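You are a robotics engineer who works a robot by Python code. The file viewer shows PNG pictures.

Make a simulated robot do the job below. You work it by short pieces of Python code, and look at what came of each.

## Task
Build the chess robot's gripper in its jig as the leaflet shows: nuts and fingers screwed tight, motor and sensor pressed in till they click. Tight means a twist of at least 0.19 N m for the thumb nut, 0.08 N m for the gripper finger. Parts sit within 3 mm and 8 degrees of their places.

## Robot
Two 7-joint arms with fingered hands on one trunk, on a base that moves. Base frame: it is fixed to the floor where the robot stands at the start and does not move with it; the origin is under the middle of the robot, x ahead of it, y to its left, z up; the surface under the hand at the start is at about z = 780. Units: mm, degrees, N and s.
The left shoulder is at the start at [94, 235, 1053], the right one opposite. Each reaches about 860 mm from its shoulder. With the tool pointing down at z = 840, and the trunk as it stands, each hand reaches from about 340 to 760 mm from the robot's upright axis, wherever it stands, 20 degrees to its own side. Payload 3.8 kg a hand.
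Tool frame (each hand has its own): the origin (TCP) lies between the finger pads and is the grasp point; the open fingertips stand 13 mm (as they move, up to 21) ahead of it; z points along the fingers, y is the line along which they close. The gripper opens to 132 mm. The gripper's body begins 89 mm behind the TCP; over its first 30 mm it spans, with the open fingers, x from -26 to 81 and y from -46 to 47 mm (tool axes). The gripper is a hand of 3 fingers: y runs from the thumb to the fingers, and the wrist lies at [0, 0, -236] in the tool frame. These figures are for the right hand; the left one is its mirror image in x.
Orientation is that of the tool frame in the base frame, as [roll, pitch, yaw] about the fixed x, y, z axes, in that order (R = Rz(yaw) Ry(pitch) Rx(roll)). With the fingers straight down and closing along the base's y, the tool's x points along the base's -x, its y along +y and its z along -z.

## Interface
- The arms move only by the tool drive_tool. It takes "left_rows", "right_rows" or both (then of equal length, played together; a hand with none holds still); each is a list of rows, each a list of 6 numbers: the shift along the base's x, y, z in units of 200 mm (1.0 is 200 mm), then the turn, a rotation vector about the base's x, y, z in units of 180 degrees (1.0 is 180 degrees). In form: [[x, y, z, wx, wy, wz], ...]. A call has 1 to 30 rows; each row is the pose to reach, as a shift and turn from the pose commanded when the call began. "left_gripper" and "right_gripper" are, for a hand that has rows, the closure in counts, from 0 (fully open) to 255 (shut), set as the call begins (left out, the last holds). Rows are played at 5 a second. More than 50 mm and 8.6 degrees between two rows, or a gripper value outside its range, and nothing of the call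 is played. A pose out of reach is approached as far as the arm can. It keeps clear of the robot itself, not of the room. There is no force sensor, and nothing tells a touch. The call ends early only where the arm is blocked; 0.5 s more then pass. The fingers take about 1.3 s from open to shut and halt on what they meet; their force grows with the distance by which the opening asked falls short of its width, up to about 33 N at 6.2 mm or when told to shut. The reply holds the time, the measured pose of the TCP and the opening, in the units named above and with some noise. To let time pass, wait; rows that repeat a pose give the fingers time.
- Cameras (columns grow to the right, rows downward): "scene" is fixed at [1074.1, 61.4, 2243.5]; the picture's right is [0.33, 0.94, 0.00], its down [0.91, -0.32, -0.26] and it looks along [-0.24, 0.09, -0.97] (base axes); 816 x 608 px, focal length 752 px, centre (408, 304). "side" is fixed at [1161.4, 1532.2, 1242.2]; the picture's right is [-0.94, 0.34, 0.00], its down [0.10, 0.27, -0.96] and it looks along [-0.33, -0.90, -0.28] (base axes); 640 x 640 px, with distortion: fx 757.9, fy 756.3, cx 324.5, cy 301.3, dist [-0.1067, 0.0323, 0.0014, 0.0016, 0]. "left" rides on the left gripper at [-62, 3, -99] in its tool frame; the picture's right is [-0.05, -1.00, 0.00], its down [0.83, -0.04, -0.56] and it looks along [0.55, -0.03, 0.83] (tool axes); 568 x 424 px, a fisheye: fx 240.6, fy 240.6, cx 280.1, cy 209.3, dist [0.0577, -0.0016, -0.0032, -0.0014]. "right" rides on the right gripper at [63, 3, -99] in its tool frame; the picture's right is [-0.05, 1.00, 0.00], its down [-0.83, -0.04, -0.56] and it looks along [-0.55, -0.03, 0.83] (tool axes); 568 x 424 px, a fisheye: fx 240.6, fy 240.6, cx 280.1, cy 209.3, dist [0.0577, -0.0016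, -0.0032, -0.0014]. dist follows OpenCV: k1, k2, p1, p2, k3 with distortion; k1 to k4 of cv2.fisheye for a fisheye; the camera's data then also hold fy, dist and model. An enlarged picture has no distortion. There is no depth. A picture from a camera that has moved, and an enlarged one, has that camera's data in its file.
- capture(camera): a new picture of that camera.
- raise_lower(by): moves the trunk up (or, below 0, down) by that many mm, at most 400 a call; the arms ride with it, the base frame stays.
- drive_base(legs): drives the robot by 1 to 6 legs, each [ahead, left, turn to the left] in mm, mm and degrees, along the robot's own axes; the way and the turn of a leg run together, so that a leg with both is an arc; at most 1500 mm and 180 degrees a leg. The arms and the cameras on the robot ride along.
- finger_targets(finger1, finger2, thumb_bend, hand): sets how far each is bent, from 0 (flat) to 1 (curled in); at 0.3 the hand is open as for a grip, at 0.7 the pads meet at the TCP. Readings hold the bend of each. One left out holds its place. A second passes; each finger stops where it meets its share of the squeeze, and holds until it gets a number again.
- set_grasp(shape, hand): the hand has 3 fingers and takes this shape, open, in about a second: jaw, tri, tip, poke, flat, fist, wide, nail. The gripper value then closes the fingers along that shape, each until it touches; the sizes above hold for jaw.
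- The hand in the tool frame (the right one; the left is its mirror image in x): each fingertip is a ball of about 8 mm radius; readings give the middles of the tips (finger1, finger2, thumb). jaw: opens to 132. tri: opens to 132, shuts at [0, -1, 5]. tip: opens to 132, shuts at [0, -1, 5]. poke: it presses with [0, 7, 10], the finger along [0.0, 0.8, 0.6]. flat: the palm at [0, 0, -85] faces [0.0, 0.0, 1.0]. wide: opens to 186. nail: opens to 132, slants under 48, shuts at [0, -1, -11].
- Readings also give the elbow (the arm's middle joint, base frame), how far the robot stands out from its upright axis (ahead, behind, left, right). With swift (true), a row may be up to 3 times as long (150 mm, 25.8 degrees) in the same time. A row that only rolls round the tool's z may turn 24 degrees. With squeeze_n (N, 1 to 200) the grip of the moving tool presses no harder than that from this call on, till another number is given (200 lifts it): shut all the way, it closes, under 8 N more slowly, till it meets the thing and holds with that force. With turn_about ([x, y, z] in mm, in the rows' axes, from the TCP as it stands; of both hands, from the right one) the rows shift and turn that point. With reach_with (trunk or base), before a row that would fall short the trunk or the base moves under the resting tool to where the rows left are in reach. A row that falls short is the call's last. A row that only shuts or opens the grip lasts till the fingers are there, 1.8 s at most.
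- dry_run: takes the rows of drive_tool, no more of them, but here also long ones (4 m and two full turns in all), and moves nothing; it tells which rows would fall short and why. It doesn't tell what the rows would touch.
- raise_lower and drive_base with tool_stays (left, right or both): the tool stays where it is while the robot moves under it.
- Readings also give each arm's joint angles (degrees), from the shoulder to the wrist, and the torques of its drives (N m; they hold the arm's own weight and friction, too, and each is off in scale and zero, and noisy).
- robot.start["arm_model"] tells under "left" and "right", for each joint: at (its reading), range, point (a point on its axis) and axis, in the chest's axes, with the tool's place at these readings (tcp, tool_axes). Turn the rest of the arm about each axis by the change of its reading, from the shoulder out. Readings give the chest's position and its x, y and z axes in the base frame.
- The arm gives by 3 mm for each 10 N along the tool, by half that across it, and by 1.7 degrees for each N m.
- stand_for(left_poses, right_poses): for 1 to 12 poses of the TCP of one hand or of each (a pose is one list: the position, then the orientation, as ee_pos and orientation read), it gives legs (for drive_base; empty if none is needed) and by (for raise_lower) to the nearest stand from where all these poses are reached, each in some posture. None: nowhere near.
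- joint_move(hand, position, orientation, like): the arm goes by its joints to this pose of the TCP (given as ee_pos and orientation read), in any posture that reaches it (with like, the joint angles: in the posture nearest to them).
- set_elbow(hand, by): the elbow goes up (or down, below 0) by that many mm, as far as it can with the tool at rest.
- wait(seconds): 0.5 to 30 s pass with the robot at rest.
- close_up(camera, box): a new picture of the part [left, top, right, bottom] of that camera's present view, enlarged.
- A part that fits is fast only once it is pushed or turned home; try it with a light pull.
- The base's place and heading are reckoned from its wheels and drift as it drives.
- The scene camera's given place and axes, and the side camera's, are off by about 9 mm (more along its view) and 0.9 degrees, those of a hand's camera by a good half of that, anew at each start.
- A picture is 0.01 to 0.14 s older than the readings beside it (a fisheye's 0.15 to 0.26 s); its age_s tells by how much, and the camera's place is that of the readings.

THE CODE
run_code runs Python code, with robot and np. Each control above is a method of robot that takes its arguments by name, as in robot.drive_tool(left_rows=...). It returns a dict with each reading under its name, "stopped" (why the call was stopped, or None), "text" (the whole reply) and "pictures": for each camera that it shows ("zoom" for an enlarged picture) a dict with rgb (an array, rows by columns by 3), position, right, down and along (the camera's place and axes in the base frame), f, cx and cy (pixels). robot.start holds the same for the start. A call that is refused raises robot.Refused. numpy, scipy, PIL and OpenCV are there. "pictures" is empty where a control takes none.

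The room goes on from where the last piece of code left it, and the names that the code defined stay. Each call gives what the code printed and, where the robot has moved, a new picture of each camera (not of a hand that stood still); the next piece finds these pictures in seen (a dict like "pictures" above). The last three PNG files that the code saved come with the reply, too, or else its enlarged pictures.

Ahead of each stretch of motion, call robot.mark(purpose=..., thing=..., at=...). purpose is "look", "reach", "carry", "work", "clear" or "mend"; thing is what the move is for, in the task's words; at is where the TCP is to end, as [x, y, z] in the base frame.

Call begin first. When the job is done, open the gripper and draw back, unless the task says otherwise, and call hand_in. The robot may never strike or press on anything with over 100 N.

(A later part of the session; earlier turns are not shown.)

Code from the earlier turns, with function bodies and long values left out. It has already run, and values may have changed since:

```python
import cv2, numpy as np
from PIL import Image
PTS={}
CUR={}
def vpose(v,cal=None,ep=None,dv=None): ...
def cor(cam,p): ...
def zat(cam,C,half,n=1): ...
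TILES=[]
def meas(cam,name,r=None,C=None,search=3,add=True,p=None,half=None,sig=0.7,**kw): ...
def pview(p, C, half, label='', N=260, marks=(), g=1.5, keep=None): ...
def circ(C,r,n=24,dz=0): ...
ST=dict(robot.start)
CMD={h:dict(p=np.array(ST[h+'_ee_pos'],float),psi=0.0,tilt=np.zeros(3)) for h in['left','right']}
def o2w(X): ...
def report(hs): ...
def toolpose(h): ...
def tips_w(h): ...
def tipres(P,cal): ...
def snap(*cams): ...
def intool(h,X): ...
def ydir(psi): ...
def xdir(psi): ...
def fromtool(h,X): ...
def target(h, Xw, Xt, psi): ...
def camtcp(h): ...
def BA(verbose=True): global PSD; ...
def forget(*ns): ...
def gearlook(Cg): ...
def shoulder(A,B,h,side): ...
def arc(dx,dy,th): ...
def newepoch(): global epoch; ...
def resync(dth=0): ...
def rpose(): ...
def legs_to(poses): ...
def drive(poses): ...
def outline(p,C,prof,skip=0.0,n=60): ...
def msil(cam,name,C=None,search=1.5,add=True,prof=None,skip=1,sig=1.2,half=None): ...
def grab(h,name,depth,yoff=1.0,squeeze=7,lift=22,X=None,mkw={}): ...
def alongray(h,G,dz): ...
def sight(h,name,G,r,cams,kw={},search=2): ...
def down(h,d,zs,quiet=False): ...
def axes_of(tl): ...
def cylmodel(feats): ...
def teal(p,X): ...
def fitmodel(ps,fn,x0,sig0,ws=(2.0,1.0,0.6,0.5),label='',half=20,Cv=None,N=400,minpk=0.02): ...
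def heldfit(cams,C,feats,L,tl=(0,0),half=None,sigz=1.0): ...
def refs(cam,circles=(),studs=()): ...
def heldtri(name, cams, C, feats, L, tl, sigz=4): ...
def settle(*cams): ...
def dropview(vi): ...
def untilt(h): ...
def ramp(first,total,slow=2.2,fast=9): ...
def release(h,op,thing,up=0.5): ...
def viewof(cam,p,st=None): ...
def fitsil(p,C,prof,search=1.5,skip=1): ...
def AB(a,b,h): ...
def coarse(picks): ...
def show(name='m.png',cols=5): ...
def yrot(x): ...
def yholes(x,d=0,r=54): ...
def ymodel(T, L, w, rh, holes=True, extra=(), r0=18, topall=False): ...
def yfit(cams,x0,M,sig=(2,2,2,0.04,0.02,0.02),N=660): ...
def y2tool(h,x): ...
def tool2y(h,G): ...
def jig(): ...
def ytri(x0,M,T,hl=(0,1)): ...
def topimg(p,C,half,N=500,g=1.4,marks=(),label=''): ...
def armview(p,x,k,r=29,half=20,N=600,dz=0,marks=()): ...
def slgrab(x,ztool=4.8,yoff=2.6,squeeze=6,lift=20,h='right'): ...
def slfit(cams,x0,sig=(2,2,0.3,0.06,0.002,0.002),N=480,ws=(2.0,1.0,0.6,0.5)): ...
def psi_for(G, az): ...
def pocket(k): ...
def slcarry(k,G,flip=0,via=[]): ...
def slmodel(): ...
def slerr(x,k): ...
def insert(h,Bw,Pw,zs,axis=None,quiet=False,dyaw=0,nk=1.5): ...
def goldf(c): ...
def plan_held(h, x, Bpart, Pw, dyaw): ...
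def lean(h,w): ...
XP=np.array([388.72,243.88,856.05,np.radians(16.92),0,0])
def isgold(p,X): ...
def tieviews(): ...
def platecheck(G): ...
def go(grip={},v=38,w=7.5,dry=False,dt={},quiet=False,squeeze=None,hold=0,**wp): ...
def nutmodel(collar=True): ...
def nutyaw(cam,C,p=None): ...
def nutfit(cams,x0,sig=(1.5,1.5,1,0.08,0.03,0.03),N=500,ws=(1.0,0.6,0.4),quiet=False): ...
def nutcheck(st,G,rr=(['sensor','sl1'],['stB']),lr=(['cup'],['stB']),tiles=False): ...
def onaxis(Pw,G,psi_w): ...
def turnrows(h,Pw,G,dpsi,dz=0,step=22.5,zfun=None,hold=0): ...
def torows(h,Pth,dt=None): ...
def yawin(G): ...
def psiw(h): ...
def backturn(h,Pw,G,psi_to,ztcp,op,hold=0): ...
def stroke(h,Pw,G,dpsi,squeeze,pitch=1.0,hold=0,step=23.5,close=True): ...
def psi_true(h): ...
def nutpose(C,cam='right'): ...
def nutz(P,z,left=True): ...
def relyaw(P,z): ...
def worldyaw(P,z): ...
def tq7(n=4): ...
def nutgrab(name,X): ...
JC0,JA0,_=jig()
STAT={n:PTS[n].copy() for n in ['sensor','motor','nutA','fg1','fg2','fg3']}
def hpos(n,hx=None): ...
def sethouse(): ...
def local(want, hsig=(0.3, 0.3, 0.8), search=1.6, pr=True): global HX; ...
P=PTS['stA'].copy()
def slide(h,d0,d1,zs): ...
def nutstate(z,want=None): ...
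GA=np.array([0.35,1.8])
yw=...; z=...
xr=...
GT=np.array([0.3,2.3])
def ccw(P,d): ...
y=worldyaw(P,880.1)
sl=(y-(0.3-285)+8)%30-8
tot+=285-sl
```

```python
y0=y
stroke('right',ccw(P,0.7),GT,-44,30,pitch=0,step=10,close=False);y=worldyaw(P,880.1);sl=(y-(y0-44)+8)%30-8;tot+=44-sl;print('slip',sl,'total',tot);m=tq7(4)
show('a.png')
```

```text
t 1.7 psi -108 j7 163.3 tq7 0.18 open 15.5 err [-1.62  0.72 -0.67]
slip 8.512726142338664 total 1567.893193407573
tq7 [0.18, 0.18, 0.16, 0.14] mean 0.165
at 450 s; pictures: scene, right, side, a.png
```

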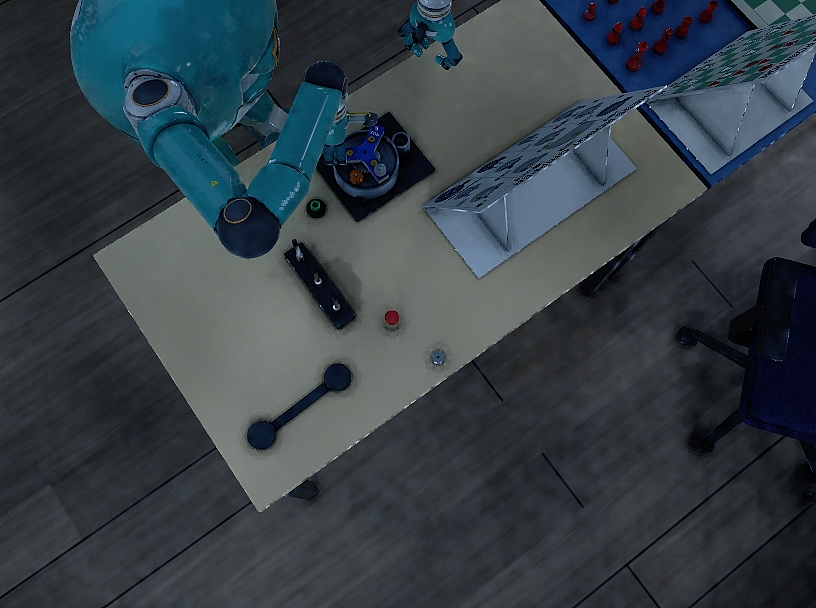

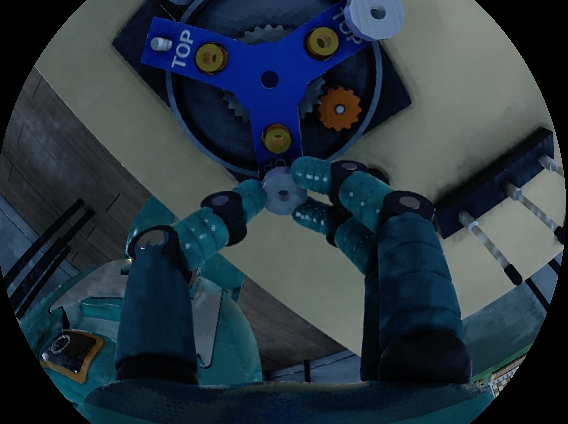

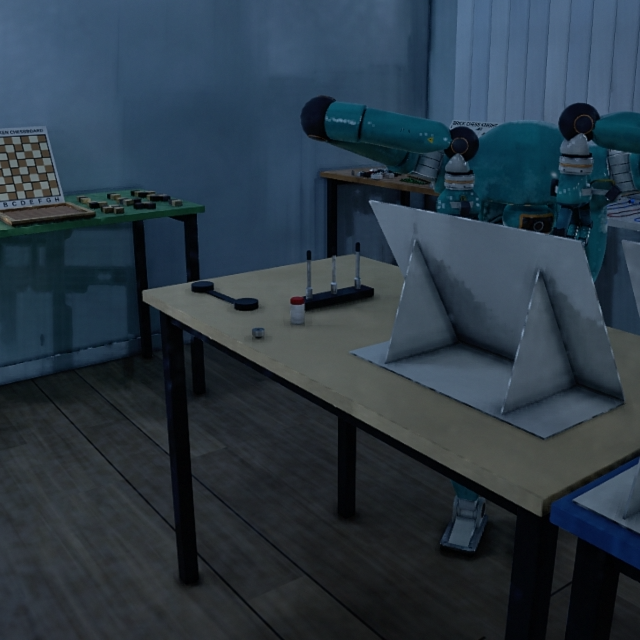

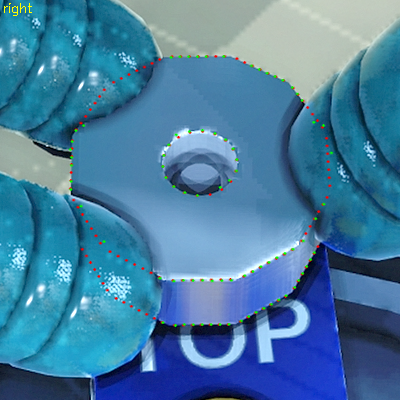

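```python
T=release('right',36,'second thumb nut',up=0.8);p0=psiw('right')
S=PTS['nutA'];psi=55
tg=target('right',S,[0,2.2,27],psi)
robot.mark(purpose='reach',thing='third thumb nut',at=[tg[0],tg[1],798])
wp=[[T[0],T[1],906,p0+5],[T[0]+45,T[1]+2,920,p0+28],[640,215,915,-10],[tg[0]-16,tg[1]-4,872,psi-8],[tg[0]-0.5,tg[1],845,psi],tg]
go(right=wp,dry=True,v=36,w=8.3)
go(right=wp,v=36,w=8.3,hold=3)
snap('right','left','scene')
xn=nutpose(PTS['nutA']);print(xn[:3],PTS['nutA'],intool('right',xn[:3]))
n0=len(TILES);local({'scene':['cup','sl0','sl1','sl2','nC','nA','ctr','stB','pinseat'],'left':['cup','sl0','sl1','sl2','nC','nA','stB','ctr']},hsig=(0.5,0.5,1.5));del TILES[n0:]
pview(zat('left',XP[:3],70),XP[:3]+[0,0,10],65,'left',N=600)
show('a.png')
```

```text
23 rows; every row is in reach
right tcp [817.19 243.83 823.1 ] psi 56.70 err [-0.22 -0.7   0.05] tilt [0.14 0.03] open 37.1
   q [109.2, 58.3, -75.0, 35.4, 93.7, -89.3, -93.0] tq [17.9, 7.1, 2.99, 0.31, 0.12, 0.02, -0.05] tips [[12.8, 26.2, 5.4], [-12.2, 25.1, 5.1], [0.2, -26.7, 4.2]] elbow [596.9, 30.6, 1060.8]
[816.   246.01 796.43] [815.63 245.79 796.05] [-0.76  2.02 26.34]
housing [-0.13 -0.51 -0.9 ] off: [('sc', 'nA', 0.36)] median 0.08
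at 457 s; pictures: scene, right, side, a.png
```

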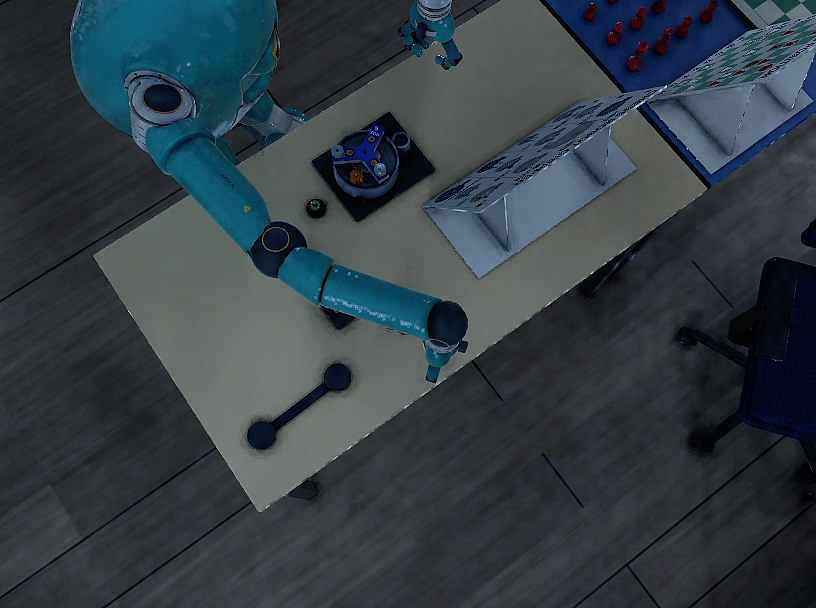

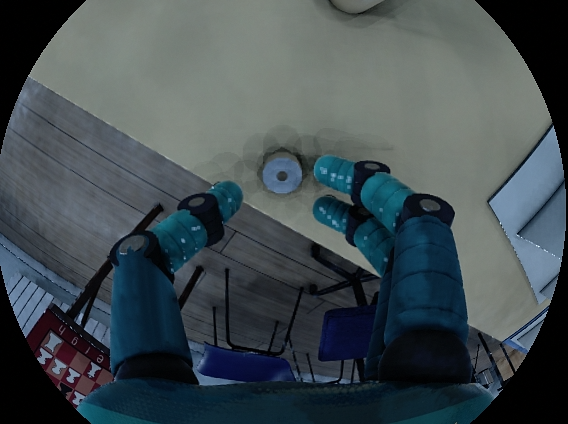

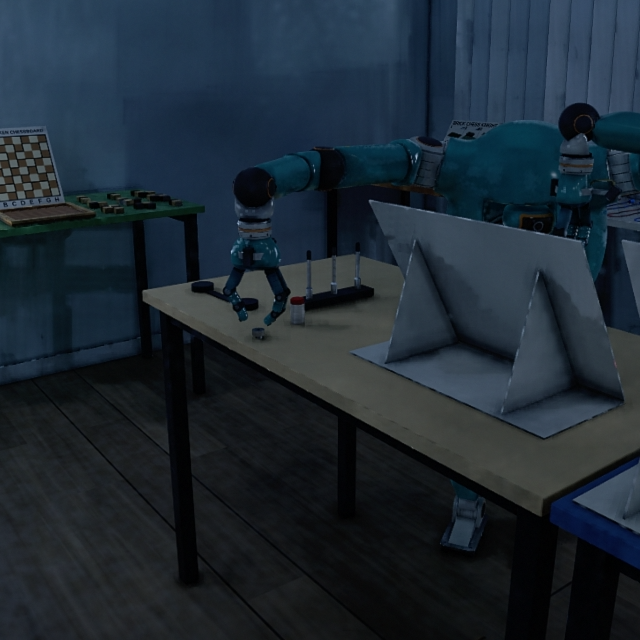

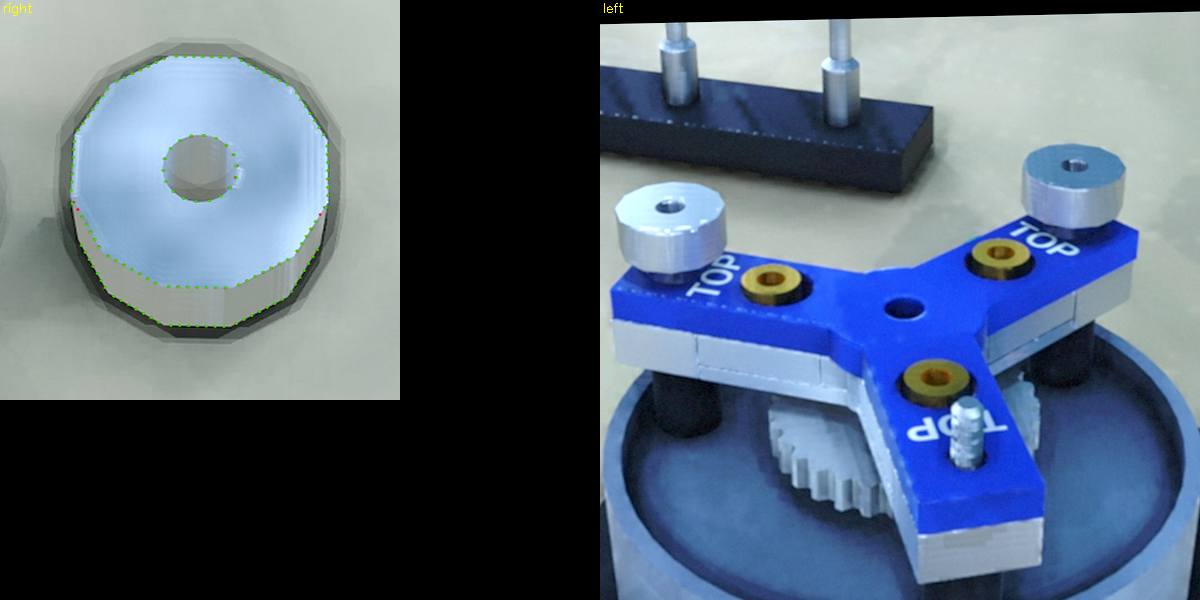

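```python
xn,GN=nutgrab('nutA',[815.7,245.8,796.2]);STAT.pop('nutA')
P=PTS['stB'].copy();robot.mark(purpose='carry',thing='third thumb nut',at=[P[0],P[1],885])
psi=214;tg=target('right',P+[0,0,3.6],GN[0]+GN[1]@[0,0,-16],psi);T=o2w(CMD['right']['p']);print(tg)
wp=[[T[0]-5,T[1]-1,866,62],[T[0]-100,T[1]-10,917,98],[470,252,924,175],[tg[0]+6,tg[1]-1.5,918,psi-2],[tg[0],tg[1],906,psi],tg]
go(right=wp,v=36,w=8.3,dry=True)
go(right=wp,v=36,w=8.3,hold=4)
snap('right','left','scene');TILES.clear()
local({'scene':['nC','nA','sl2','sl0','pinseat'],'right':['sl0','sl2','ctr','cup','nC','nA'],'left':['cup','nC']});show('a.png',7)
P=PTS['stB'].copy()
xn=nutfit(['right'],tool2y('right',GN));GN=y2tool('right',xn);B=xn[:3]+yrot(xn)@[0,0,-16];print(B-P,GN[0],toolpose('right')[0]-o2w(CMD['right']['p']))
q=pview(zat('left',xn[:3]-[0,0,12],24,n=3),xn[:3]-[0,0,12],22,'left',N=600,marks=[np.vstack([circ(xn[:3]-[0,0,z],11.8,72) for z in (5,9)]),circ(P-[0,0,10],3)])
show('b.png')
```

```text
shift [  0.36   0.3  -24.97]
right tcp [817.67 243.42 797.9 ] psi 56.70 err [-0.07 -1.42 -0.18] tilt [0.14 0.03] open 17.0
   q [106.8, 57.2, -74.5, 34.5, 93.4, -87.1, -93.4] tq [17.42, 7.0, 3.13, 0.02, 0.01, -0.03, -0.11] tips [[11.6, 16.5, 5.0], [-11.5, 16.1, 5.2], [0.4, -15.9, 2.7]] elbow [597.4, 32.5, 1049.3]
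closed [-0.31  3.01  1.75] 11.668283664466362
lifted [-0.09  3.02  1.75] 11.71142279487935 16.0 [[11.6, 16.5, 5.0], [-11.5, 16.1, 5.2], [0.1, -15.1, 3.7]]
['right'] [814.76 246.16 817.73] [ 5.03 -1.45  1.28] [] sd [0.04 0.06 0.13] [0.68 0.32 0.24]
[-0.05  3.13  1.51]
[np.float64(348.23522195687536), np.float64(283.3396615737124), np.float64(897.2192319671124), 214]
23 rows; every row is in reach
right tcp [348.3  283.71 897.7 ] psi 216.00 err [0.05 0.37 0.48] tilt [-0.2  0.1] open 15.9
   q [121.3, 48.6, -68.5, 115.3, 101.5, -94.4, -159.4] tq [15.17, 4.62, 5.6, -0.54, 0.05, -0.01, -0.1] tips [[11.6, 16.5, 5.0], [-11.5, 16.1, 5.2], [0.1, -15.1, 3.7]] elbow [558.6, 87.7, 1102.9]
housing [-0.17 -0.78 -0.74] off: [('sc', 'nA', 1.1), ('sc', 'sl2', 1.62), ('ri', 'nA', 2.29)] median 0.19
['right'] [350.   280.19 895.17] [164.67   0.89  -1.24] [] sd [0.06 0.04 0.13] [0.65 0.26 0.23]
[ 0.17 -0.26  3.05] [-0.15  3.13  1.53] [ 0.13 -0.47 -0.51]
at 467 s; pictures: scene, right, side, a.png, b.png
```

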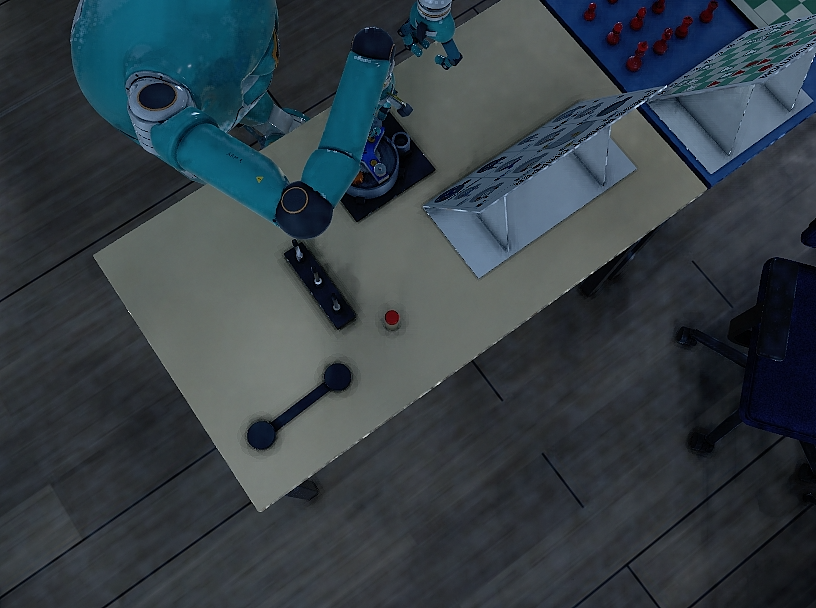

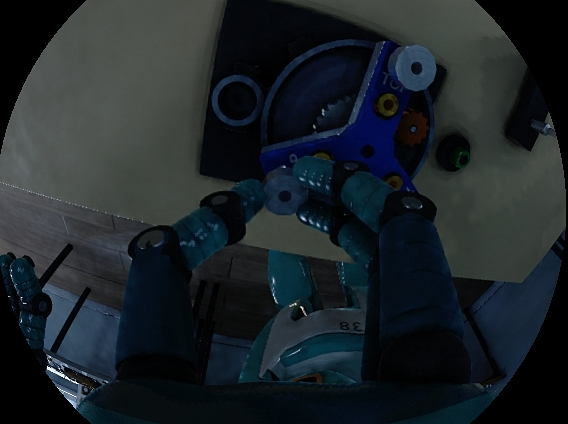

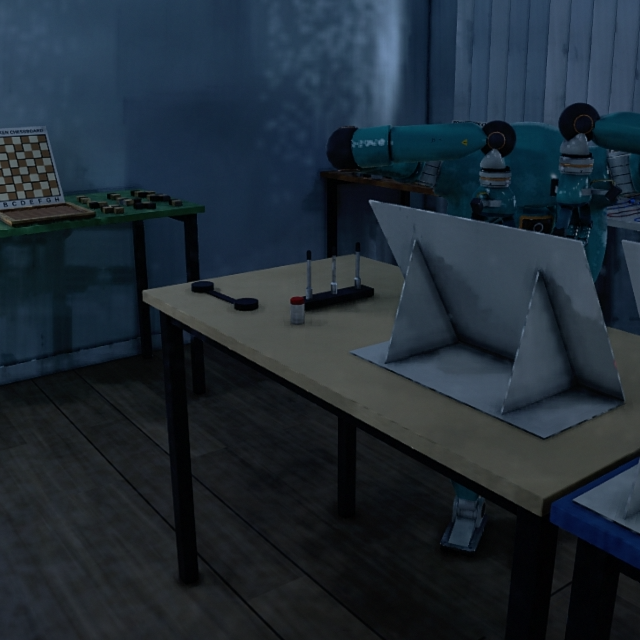

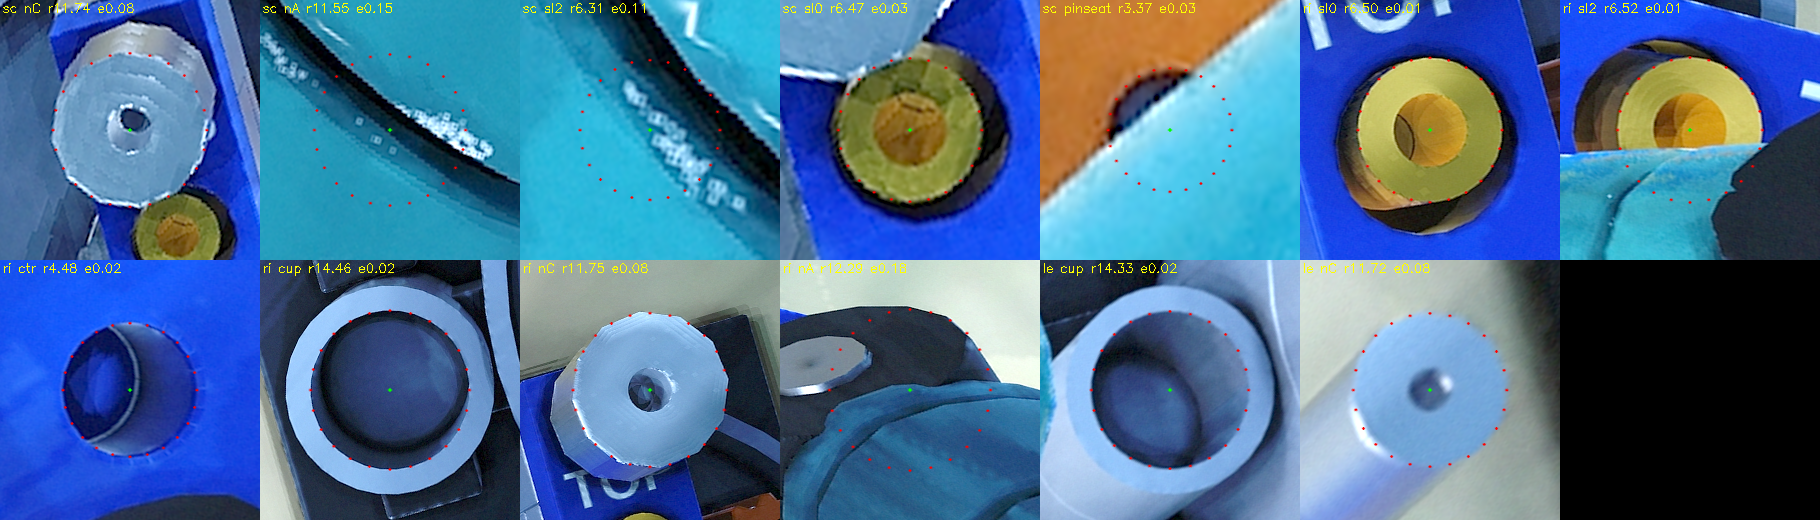

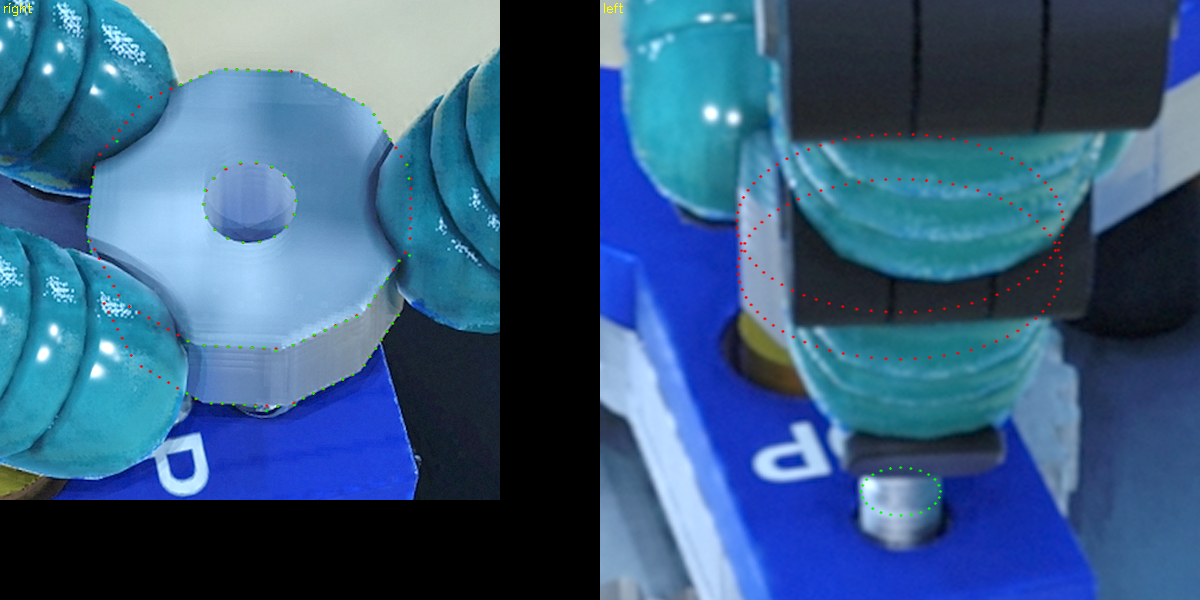

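```python
HX=np.array([-0.13,-0.51,-0.9]);sethouse()
local({'right':['sl0','sl2','ctr','cup','pinseat','sensor'],'left':['cup','nC']},hsig=(0.05,0.05,0.05));TILES.clear();P=PTS['stB'].copy()
xn=nutfit(['right'],tool2y('right',GN));GN=y2tool('right',xn);B=xn[:3]+yrot(xn)@[0,0,-16];ae=toolpose('right')[0]-o2w(CMD['right']['p']);print(B-P,GN[0],ae);TILES.clear()
d0=-(B-P)[:2]+0.5*ae[:2];d1=(B-xn[:3])[:2]*0.6;tot_=B[2]-876+8.2+1.4;print(d0,d1,tot_)
assert np.linalg.norm(d0)<1.2
slide('right',d0,d1,[0.4,1.3,2.6,4,5.8,8,10.2,tot_-0.7,tot_,tot_,tot_])
xr=nutstate(884,{'right':['sl0','ctr','cup','pinseat','sensor']})
pview(zat('left',xr[:3]-[0,0,10],22,n=3),xr[:3]-[0,0,10],20,'left',N=400)
show('b.png')
```

```text
housing [-0.12 -0.49 -0.86] off: [] median 0.09
['right'] [350.14 280.44 895.32] [164.67   0.93  -1.3 ] [] sd [0.06 0.04 0.13] [0.65 0.26 0.23]
[ 0.18 -0.35  3.21] [-0.15  3.13  1.54] [ 0.28 -0.23 -0.34]
[-0.04  0.24] [-0.16  0.22] 12.930757605364738
right tcp [348.7 283.7 886.4] psi 216.00 err [ 0.66 -0.08  2.11] tilt [-0.26  0.18] open 11.9
   q [119.3, 48.2, -69.9, 115.8, 99.2, -92.8, -159.3] tq [13.02, 3.55, 4.62, 0.09, 0.04, 0.08, -0.13] tips [[12.1, 11.5, 3.8], [-11.2, 12.5, 4.5], [-0.1, -11.7, 2.5]] elbow [561.2, 86.9, 1099.9]
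housing [-0.07 -0.31 -0.74] off: [] median 0.05
nut [349.91 281.28 884.4 ] off axis [0.21 0.12] yaw 12.8 hand-nut 8.8 in tool [0.11 3.04 1.  ] arm err [ 0.09 -0.06  1.13]
at 469 s; pictures: scene, right, side, b.png
```

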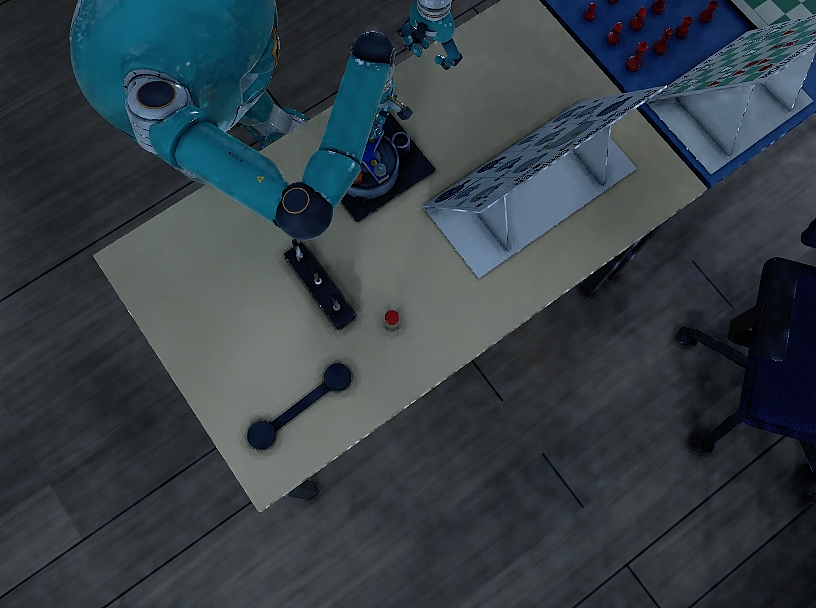

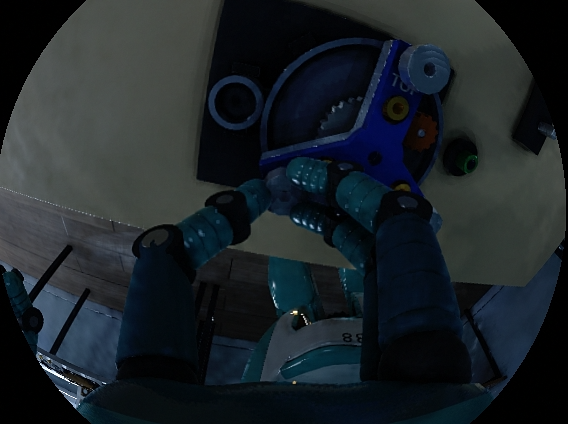

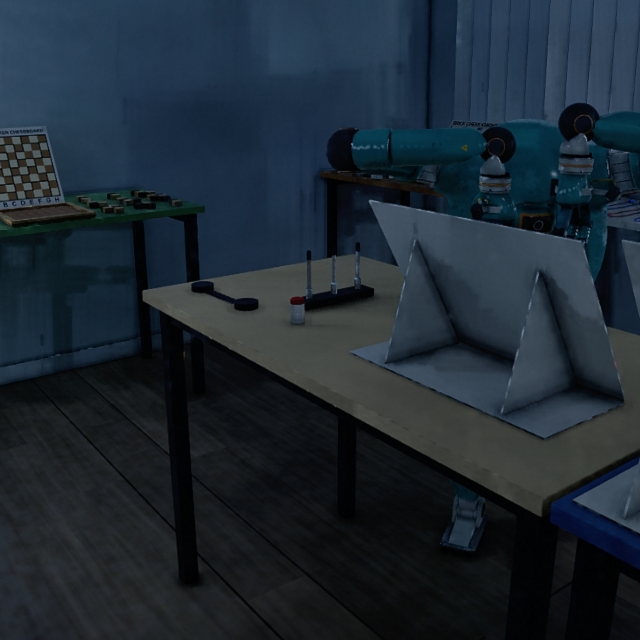

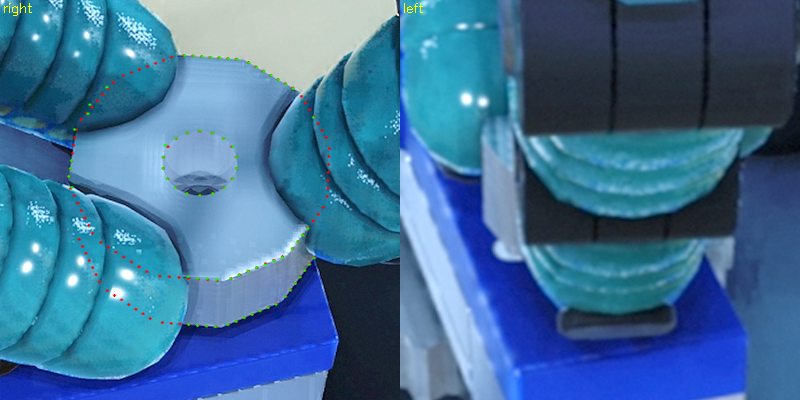

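```python
settle('right','left');report(['right']);print(ST['right_bend'])
pview(zat('right',xr[:3]-[0,0,3],26,n=4),xr[:3]-[0,0,3],24,'right',N=800,marks=[tips_w('right')])
pview(zat('left',xr[:3]-[0,0,0],40,n=4),xr[:3]-[0,0,0],36,'left',N=800,marks=[tips_w('right'),circ(xr[:3],11.8,48)])
show('a.png')
```

```text
right tcp [348.7 283.7 886.4] psi 216.00 err [ 0.66 -0.08  2.11] tilt [-0.18  0.24] open 11.9
   q [119.3, 48.2, -69.9, 115.8, 99.2, -92.8, -159.3] tq [13.09, 3.58, 4.89, 0.16, 0.07, 0.13, -0.09] tips [[12.1, 11.5, 3.8], [-11.2, 12.5, 4.5], [-0.1, -11.7, 2.5]] elbow [561.2, 86.9, 1099.9]
[0.68, 0.68, 0.67]
at 469 s; pictures: scene, side, a.png
```

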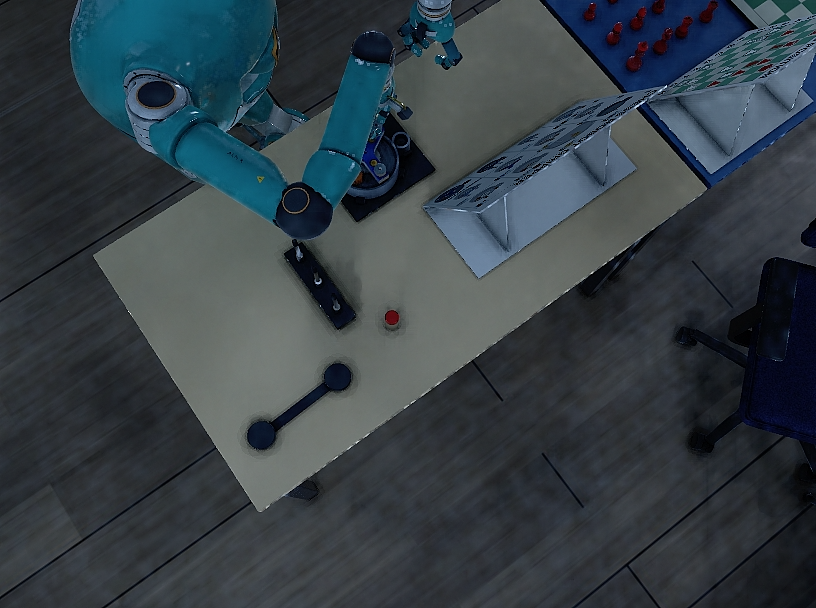

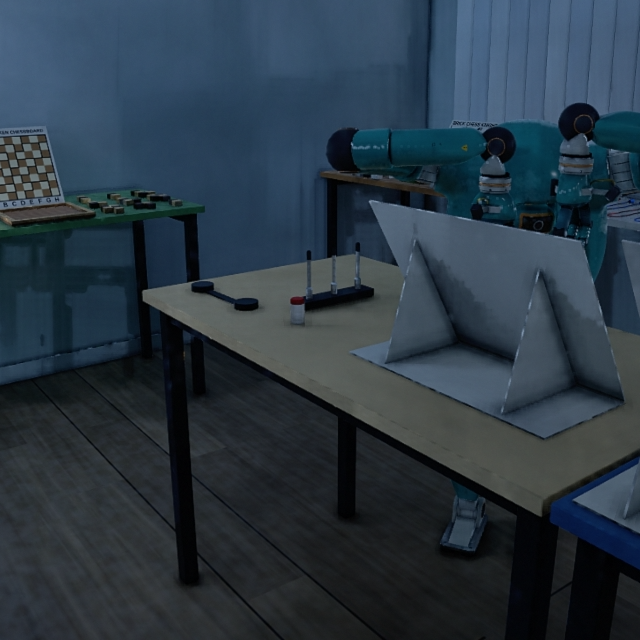

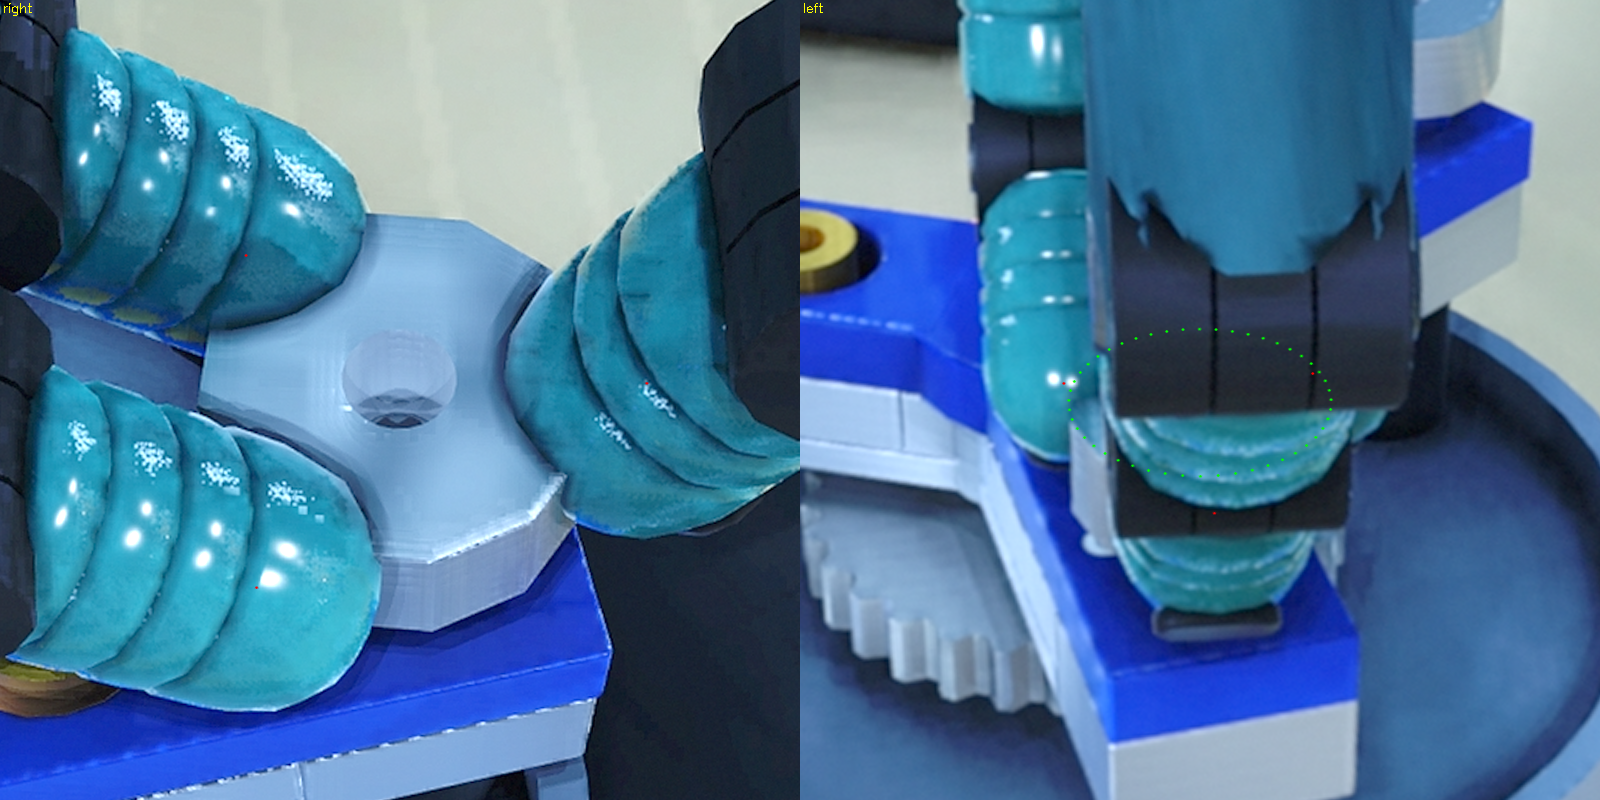

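```python
robot.mark(purpose='work',thing='third thumb nut',at=[P[0],P[1],882])
stroke('right',P,np.array([0.0,2.9]),-321,8,close=False);print(ST['right_fingertips'])
backturn('right',P,GA,219,883.15+1.3,30,hold=1);print(ST['right_joint angles'])
xr=nutstate(883.2,{'right':['sl0','ctr','cup','pinseat','sensor'],'left':['cup','nC']})
nutfit(['left'],[*P[:2],883.2,xr[3],0,0],sig=(0.15,0.15,1,0.03,0.003,0.003),N=400)
show('b.png')
```

```text
t 3.5 psi -107 j7 157.4 tq7 -0.13 open 11.1 err [-0.59  0.45  0.5 ]
[[12.1, 11.5, 3.8], [-11.2, 12.5, 4.5], [0.4, -11.9, 3.8]]
[120.5, 48.5, -69.6, 116.0, 100.3, -93.5, -164.0]
housing [ 0.8  -0.73  0.22] off: [('ri', 'sl0', 1.2), ('ri', 'ctr', 0.34), ('ri', 'pinseat', 2.37), ('le', 'cup', 0.33), ('le', 'nC', 1.22)] median 0.34
nut [348.62 279.25 879.5 ] off axis [-1.08 -1.91] yaw 29.0 hand-nut 20.0 in tool [-1.32  0.05  3.35] arm err [ 1.31 -2.21 -1.6 ]
['left'] [348.9  281.19 883.41] [29.15  0.02 -1.99] [] sd [0.12 0.15 0.14] [1.4  0.17 0.38]
at 476 s; pictures: scene, right, side, b.png
```

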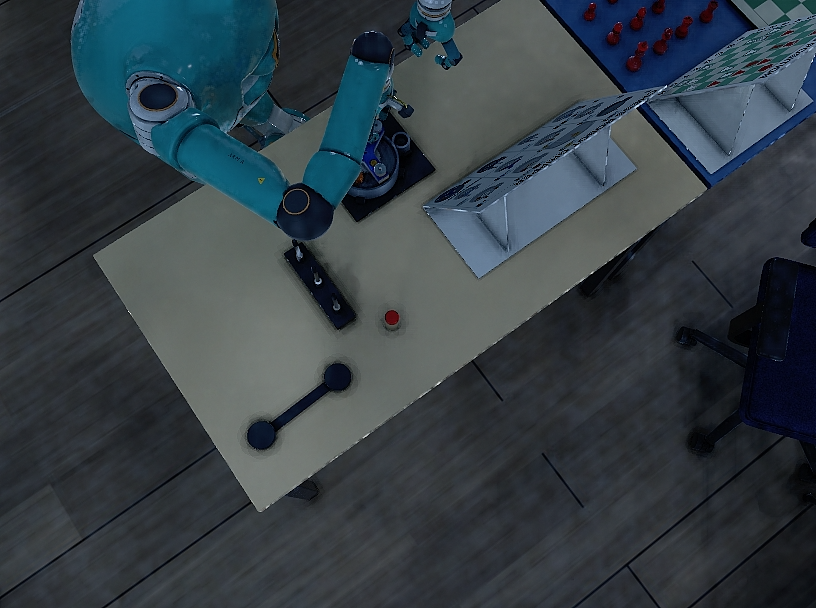

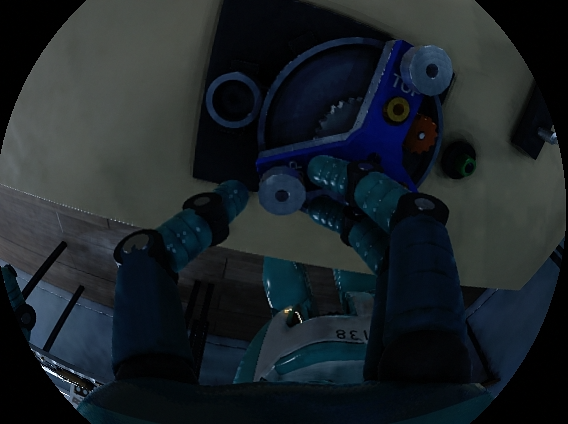

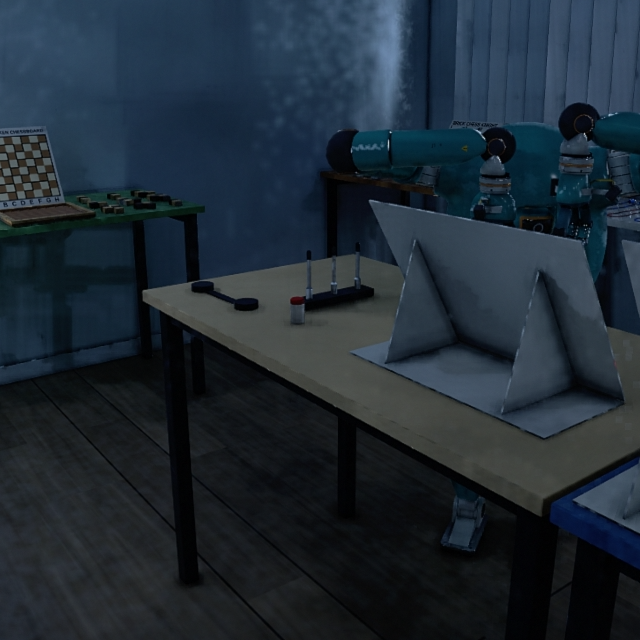

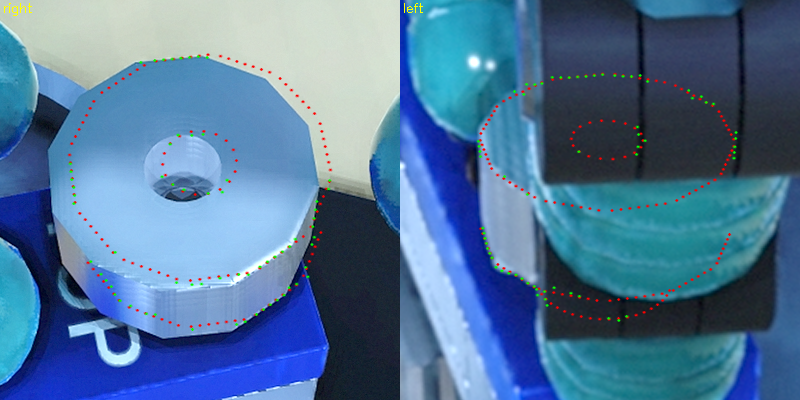

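```python
HX=np.array([-0.1,-0.45,-0.86]); sethouse()
import inspect
print(P,GA,GT)
print(CMD, ST['right'] if 'right' in ST else ST.keys())
```

```text
[349.7  281.16 876.12] [0.35 1.8 ] [0.3 2.3]
{'left': {'p': array([246.66, 409.99, 935.02]), 'psi': np.float64(125.19965093450404), 'tilt': array([0., 0., 0.])}, 'right': {'p': array([329.74, 274.83, 884.45]), 'psi': np.float64(221.01095374574393), 'tilt': array([0., 0., 0.])}} dict_keys(['stopped', 'text', 'time_s', 'left_ee_pos', 'left_orientation', 'left_opening', 'left_shape', 'left_bend', 'left_fingertips', 'left_joint angles', 'left_joint torques', 'left_elbow', 'right_ee_pos', 'right_orientation', 'right_opening', 'right_shape', 'right_bend', 'right_fingertips', 'right_joint angles', 'right_joint torques', 'right_elbow', 'trunk travel left (down, up)', 'robot x, y, heading', 'stands out', 'chest position', 'chest axes', 'pictures', 'arm_model', "left joints allow a turn about the tool's z of", "right joints allow a turn about the tool's z of"])
at 476 s; pictures: none, as the robot has not moved
```

```python
TILES.clear()
xr=nutstate(883.3,{'right':['sl0','cup','sensor','nC'],'left':['cup','nC']})
show('a',4)
```

```text
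housing [ 1.15 -0.56 -0.03] off: [('ri', 'sl0', 1.02), ('ri', 'cup', 0.31), ('ri', 'nC', 1.38), ('le', 'nC', 0.86)] median 0.58
nut [349.17 279.61 880.27] off axis [-0.53 -1.55] yaw 27.9 hand-nut 18.9 in tool [-1.23  0.11  3.32] arm err [ 1.73 -1.85 -0.86]
Traceback (most recent call last):
  File "code177", line 3, in <module>
    show('a',4)
    ~~~~^^^^^^^
  File "code101", line 4, in show
    M=max(t.shape[1] for t in TILES);_show(name,max(1,min(cols,2000//M)))
                                     ~~~~~^^^^^^^^^^^^^^^^^^^^^^^^^^^^^^^
  File "code11", line 88, in show
    Image.fromarray(im).save(name);TILES.clear()
    ~~~~~~~~~~~~~~~~~~~~~~~~^^^^^^
ValueError: unknown file extension:
at 476 s; pictures: 2151_zoom.png, 2152_zoom.png, 2153_zoom.png
```

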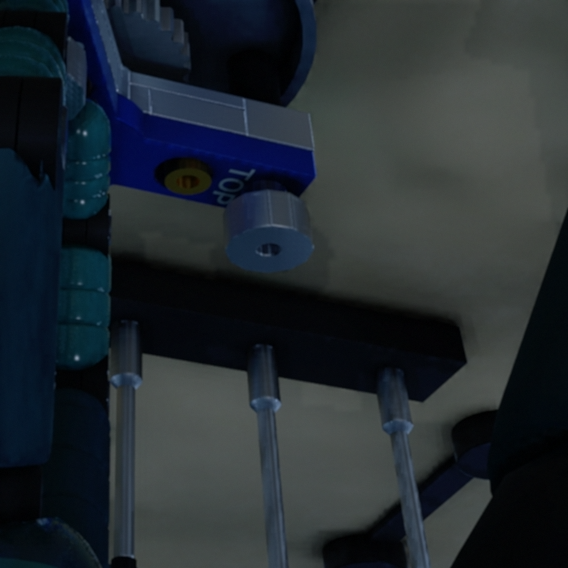

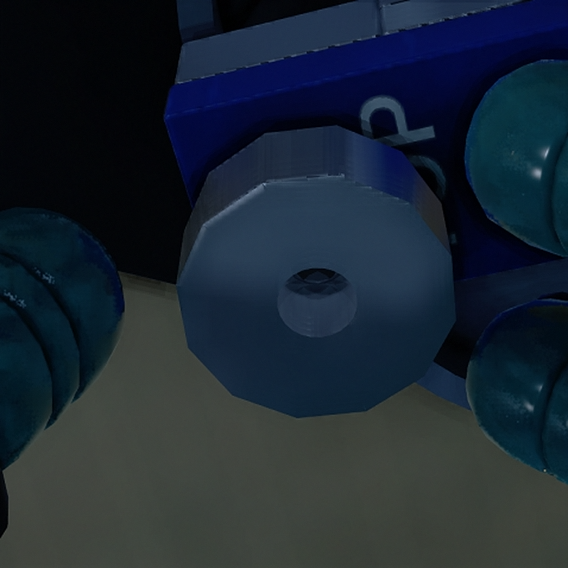

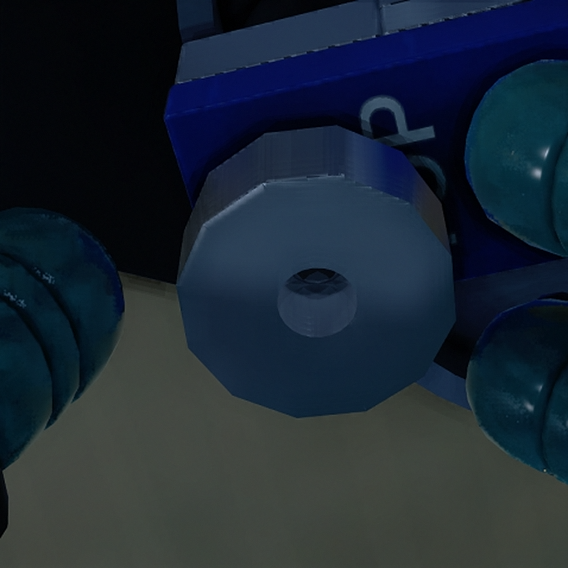

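```python
HX=np.array([-0.1,-0.45,-0.86]); sethouse()
TILES.clear()
snap('right','left','scene')
print(PTS['nC'],PTS['nA'],PTS['nB'],PTS['sl0'],PTS['cup'],STAT)
for cam,n in [('right','sl0'),('right','cup'),('right','sensor'),('right','nC'),('right','nA'),('left','cup'),('left','nC'),('left','nA')]:
    try:
        C,r=meas(cam,n,search=2.5,add=False);print(cam,n,C-PTS.get(n,STAT.get(n)),r)
    except Exception as e: print(cam,n,e)
show('a.png',4)
Image.fromarray(np.hstack([CUR['right']['rgb'],CUR['left']['rgb']])).save('b.png')
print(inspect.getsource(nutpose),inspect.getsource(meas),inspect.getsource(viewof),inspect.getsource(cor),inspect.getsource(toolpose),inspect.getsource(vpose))
```

```text
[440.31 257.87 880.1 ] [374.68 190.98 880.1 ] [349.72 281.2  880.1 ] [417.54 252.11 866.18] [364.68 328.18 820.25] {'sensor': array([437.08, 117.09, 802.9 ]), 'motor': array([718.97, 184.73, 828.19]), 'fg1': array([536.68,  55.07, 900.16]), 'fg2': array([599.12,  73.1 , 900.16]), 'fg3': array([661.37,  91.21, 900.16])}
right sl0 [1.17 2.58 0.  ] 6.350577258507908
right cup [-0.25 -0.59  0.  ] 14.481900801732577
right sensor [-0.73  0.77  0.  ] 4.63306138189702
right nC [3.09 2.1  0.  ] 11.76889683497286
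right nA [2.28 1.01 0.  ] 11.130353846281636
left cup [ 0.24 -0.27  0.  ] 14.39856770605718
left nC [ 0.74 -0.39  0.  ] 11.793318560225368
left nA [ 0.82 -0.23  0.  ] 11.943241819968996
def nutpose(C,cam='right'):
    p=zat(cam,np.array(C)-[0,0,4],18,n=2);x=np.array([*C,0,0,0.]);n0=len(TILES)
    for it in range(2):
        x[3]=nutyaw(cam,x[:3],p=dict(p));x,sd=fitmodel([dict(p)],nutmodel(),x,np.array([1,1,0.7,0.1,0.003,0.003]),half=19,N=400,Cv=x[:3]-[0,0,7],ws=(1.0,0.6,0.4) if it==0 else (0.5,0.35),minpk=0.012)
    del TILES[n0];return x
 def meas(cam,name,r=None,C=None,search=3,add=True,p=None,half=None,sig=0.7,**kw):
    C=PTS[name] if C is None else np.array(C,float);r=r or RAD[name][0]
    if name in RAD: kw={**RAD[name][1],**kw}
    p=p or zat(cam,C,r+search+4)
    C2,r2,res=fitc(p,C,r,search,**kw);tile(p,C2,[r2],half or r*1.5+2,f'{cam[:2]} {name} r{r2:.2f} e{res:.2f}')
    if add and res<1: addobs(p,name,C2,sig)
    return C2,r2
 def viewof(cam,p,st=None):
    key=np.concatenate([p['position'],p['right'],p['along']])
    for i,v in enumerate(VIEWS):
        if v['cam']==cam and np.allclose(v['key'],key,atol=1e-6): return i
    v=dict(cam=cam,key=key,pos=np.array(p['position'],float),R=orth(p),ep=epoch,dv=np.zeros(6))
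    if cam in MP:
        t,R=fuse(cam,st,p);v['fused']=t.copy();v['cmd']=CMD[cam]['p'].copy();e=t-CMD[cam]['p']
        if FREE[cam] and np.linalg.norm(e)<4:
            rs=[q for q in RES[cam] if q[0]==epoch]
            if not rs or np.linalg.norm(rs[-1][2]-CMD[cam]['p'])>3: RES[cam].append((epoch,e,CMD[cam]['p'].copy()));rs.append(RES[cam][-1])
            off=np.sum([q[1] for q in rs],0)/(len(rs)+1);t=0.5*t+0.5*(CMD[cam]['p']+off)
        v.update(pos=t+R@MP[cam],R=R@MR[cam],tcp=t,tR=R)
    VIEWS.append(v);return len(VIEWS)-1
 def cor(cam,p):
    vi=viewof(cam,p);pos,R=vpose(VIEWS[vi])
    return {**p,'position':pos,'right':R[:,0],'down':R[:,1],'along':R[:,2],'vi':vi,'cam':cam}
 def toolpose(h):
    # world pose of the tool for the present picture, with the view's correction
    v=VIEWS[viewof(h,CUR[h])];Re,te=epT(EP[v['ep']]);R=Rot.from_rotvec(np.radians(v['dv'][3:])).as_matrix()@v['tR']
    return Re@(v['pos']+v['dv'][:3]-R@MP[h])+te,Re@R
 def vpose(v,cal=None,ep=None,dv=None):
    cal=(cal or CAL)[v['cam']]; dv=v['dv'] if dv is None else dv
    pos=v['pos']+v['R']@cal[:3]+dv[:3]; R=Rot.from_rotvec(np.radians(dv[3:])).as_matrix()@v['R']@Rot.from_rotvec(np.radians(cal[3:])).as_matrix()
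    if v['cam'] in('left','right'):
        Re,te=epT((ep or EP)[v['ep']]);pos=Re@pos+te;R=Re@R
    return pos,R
at 476 s; pictures: a.png, b.png
```

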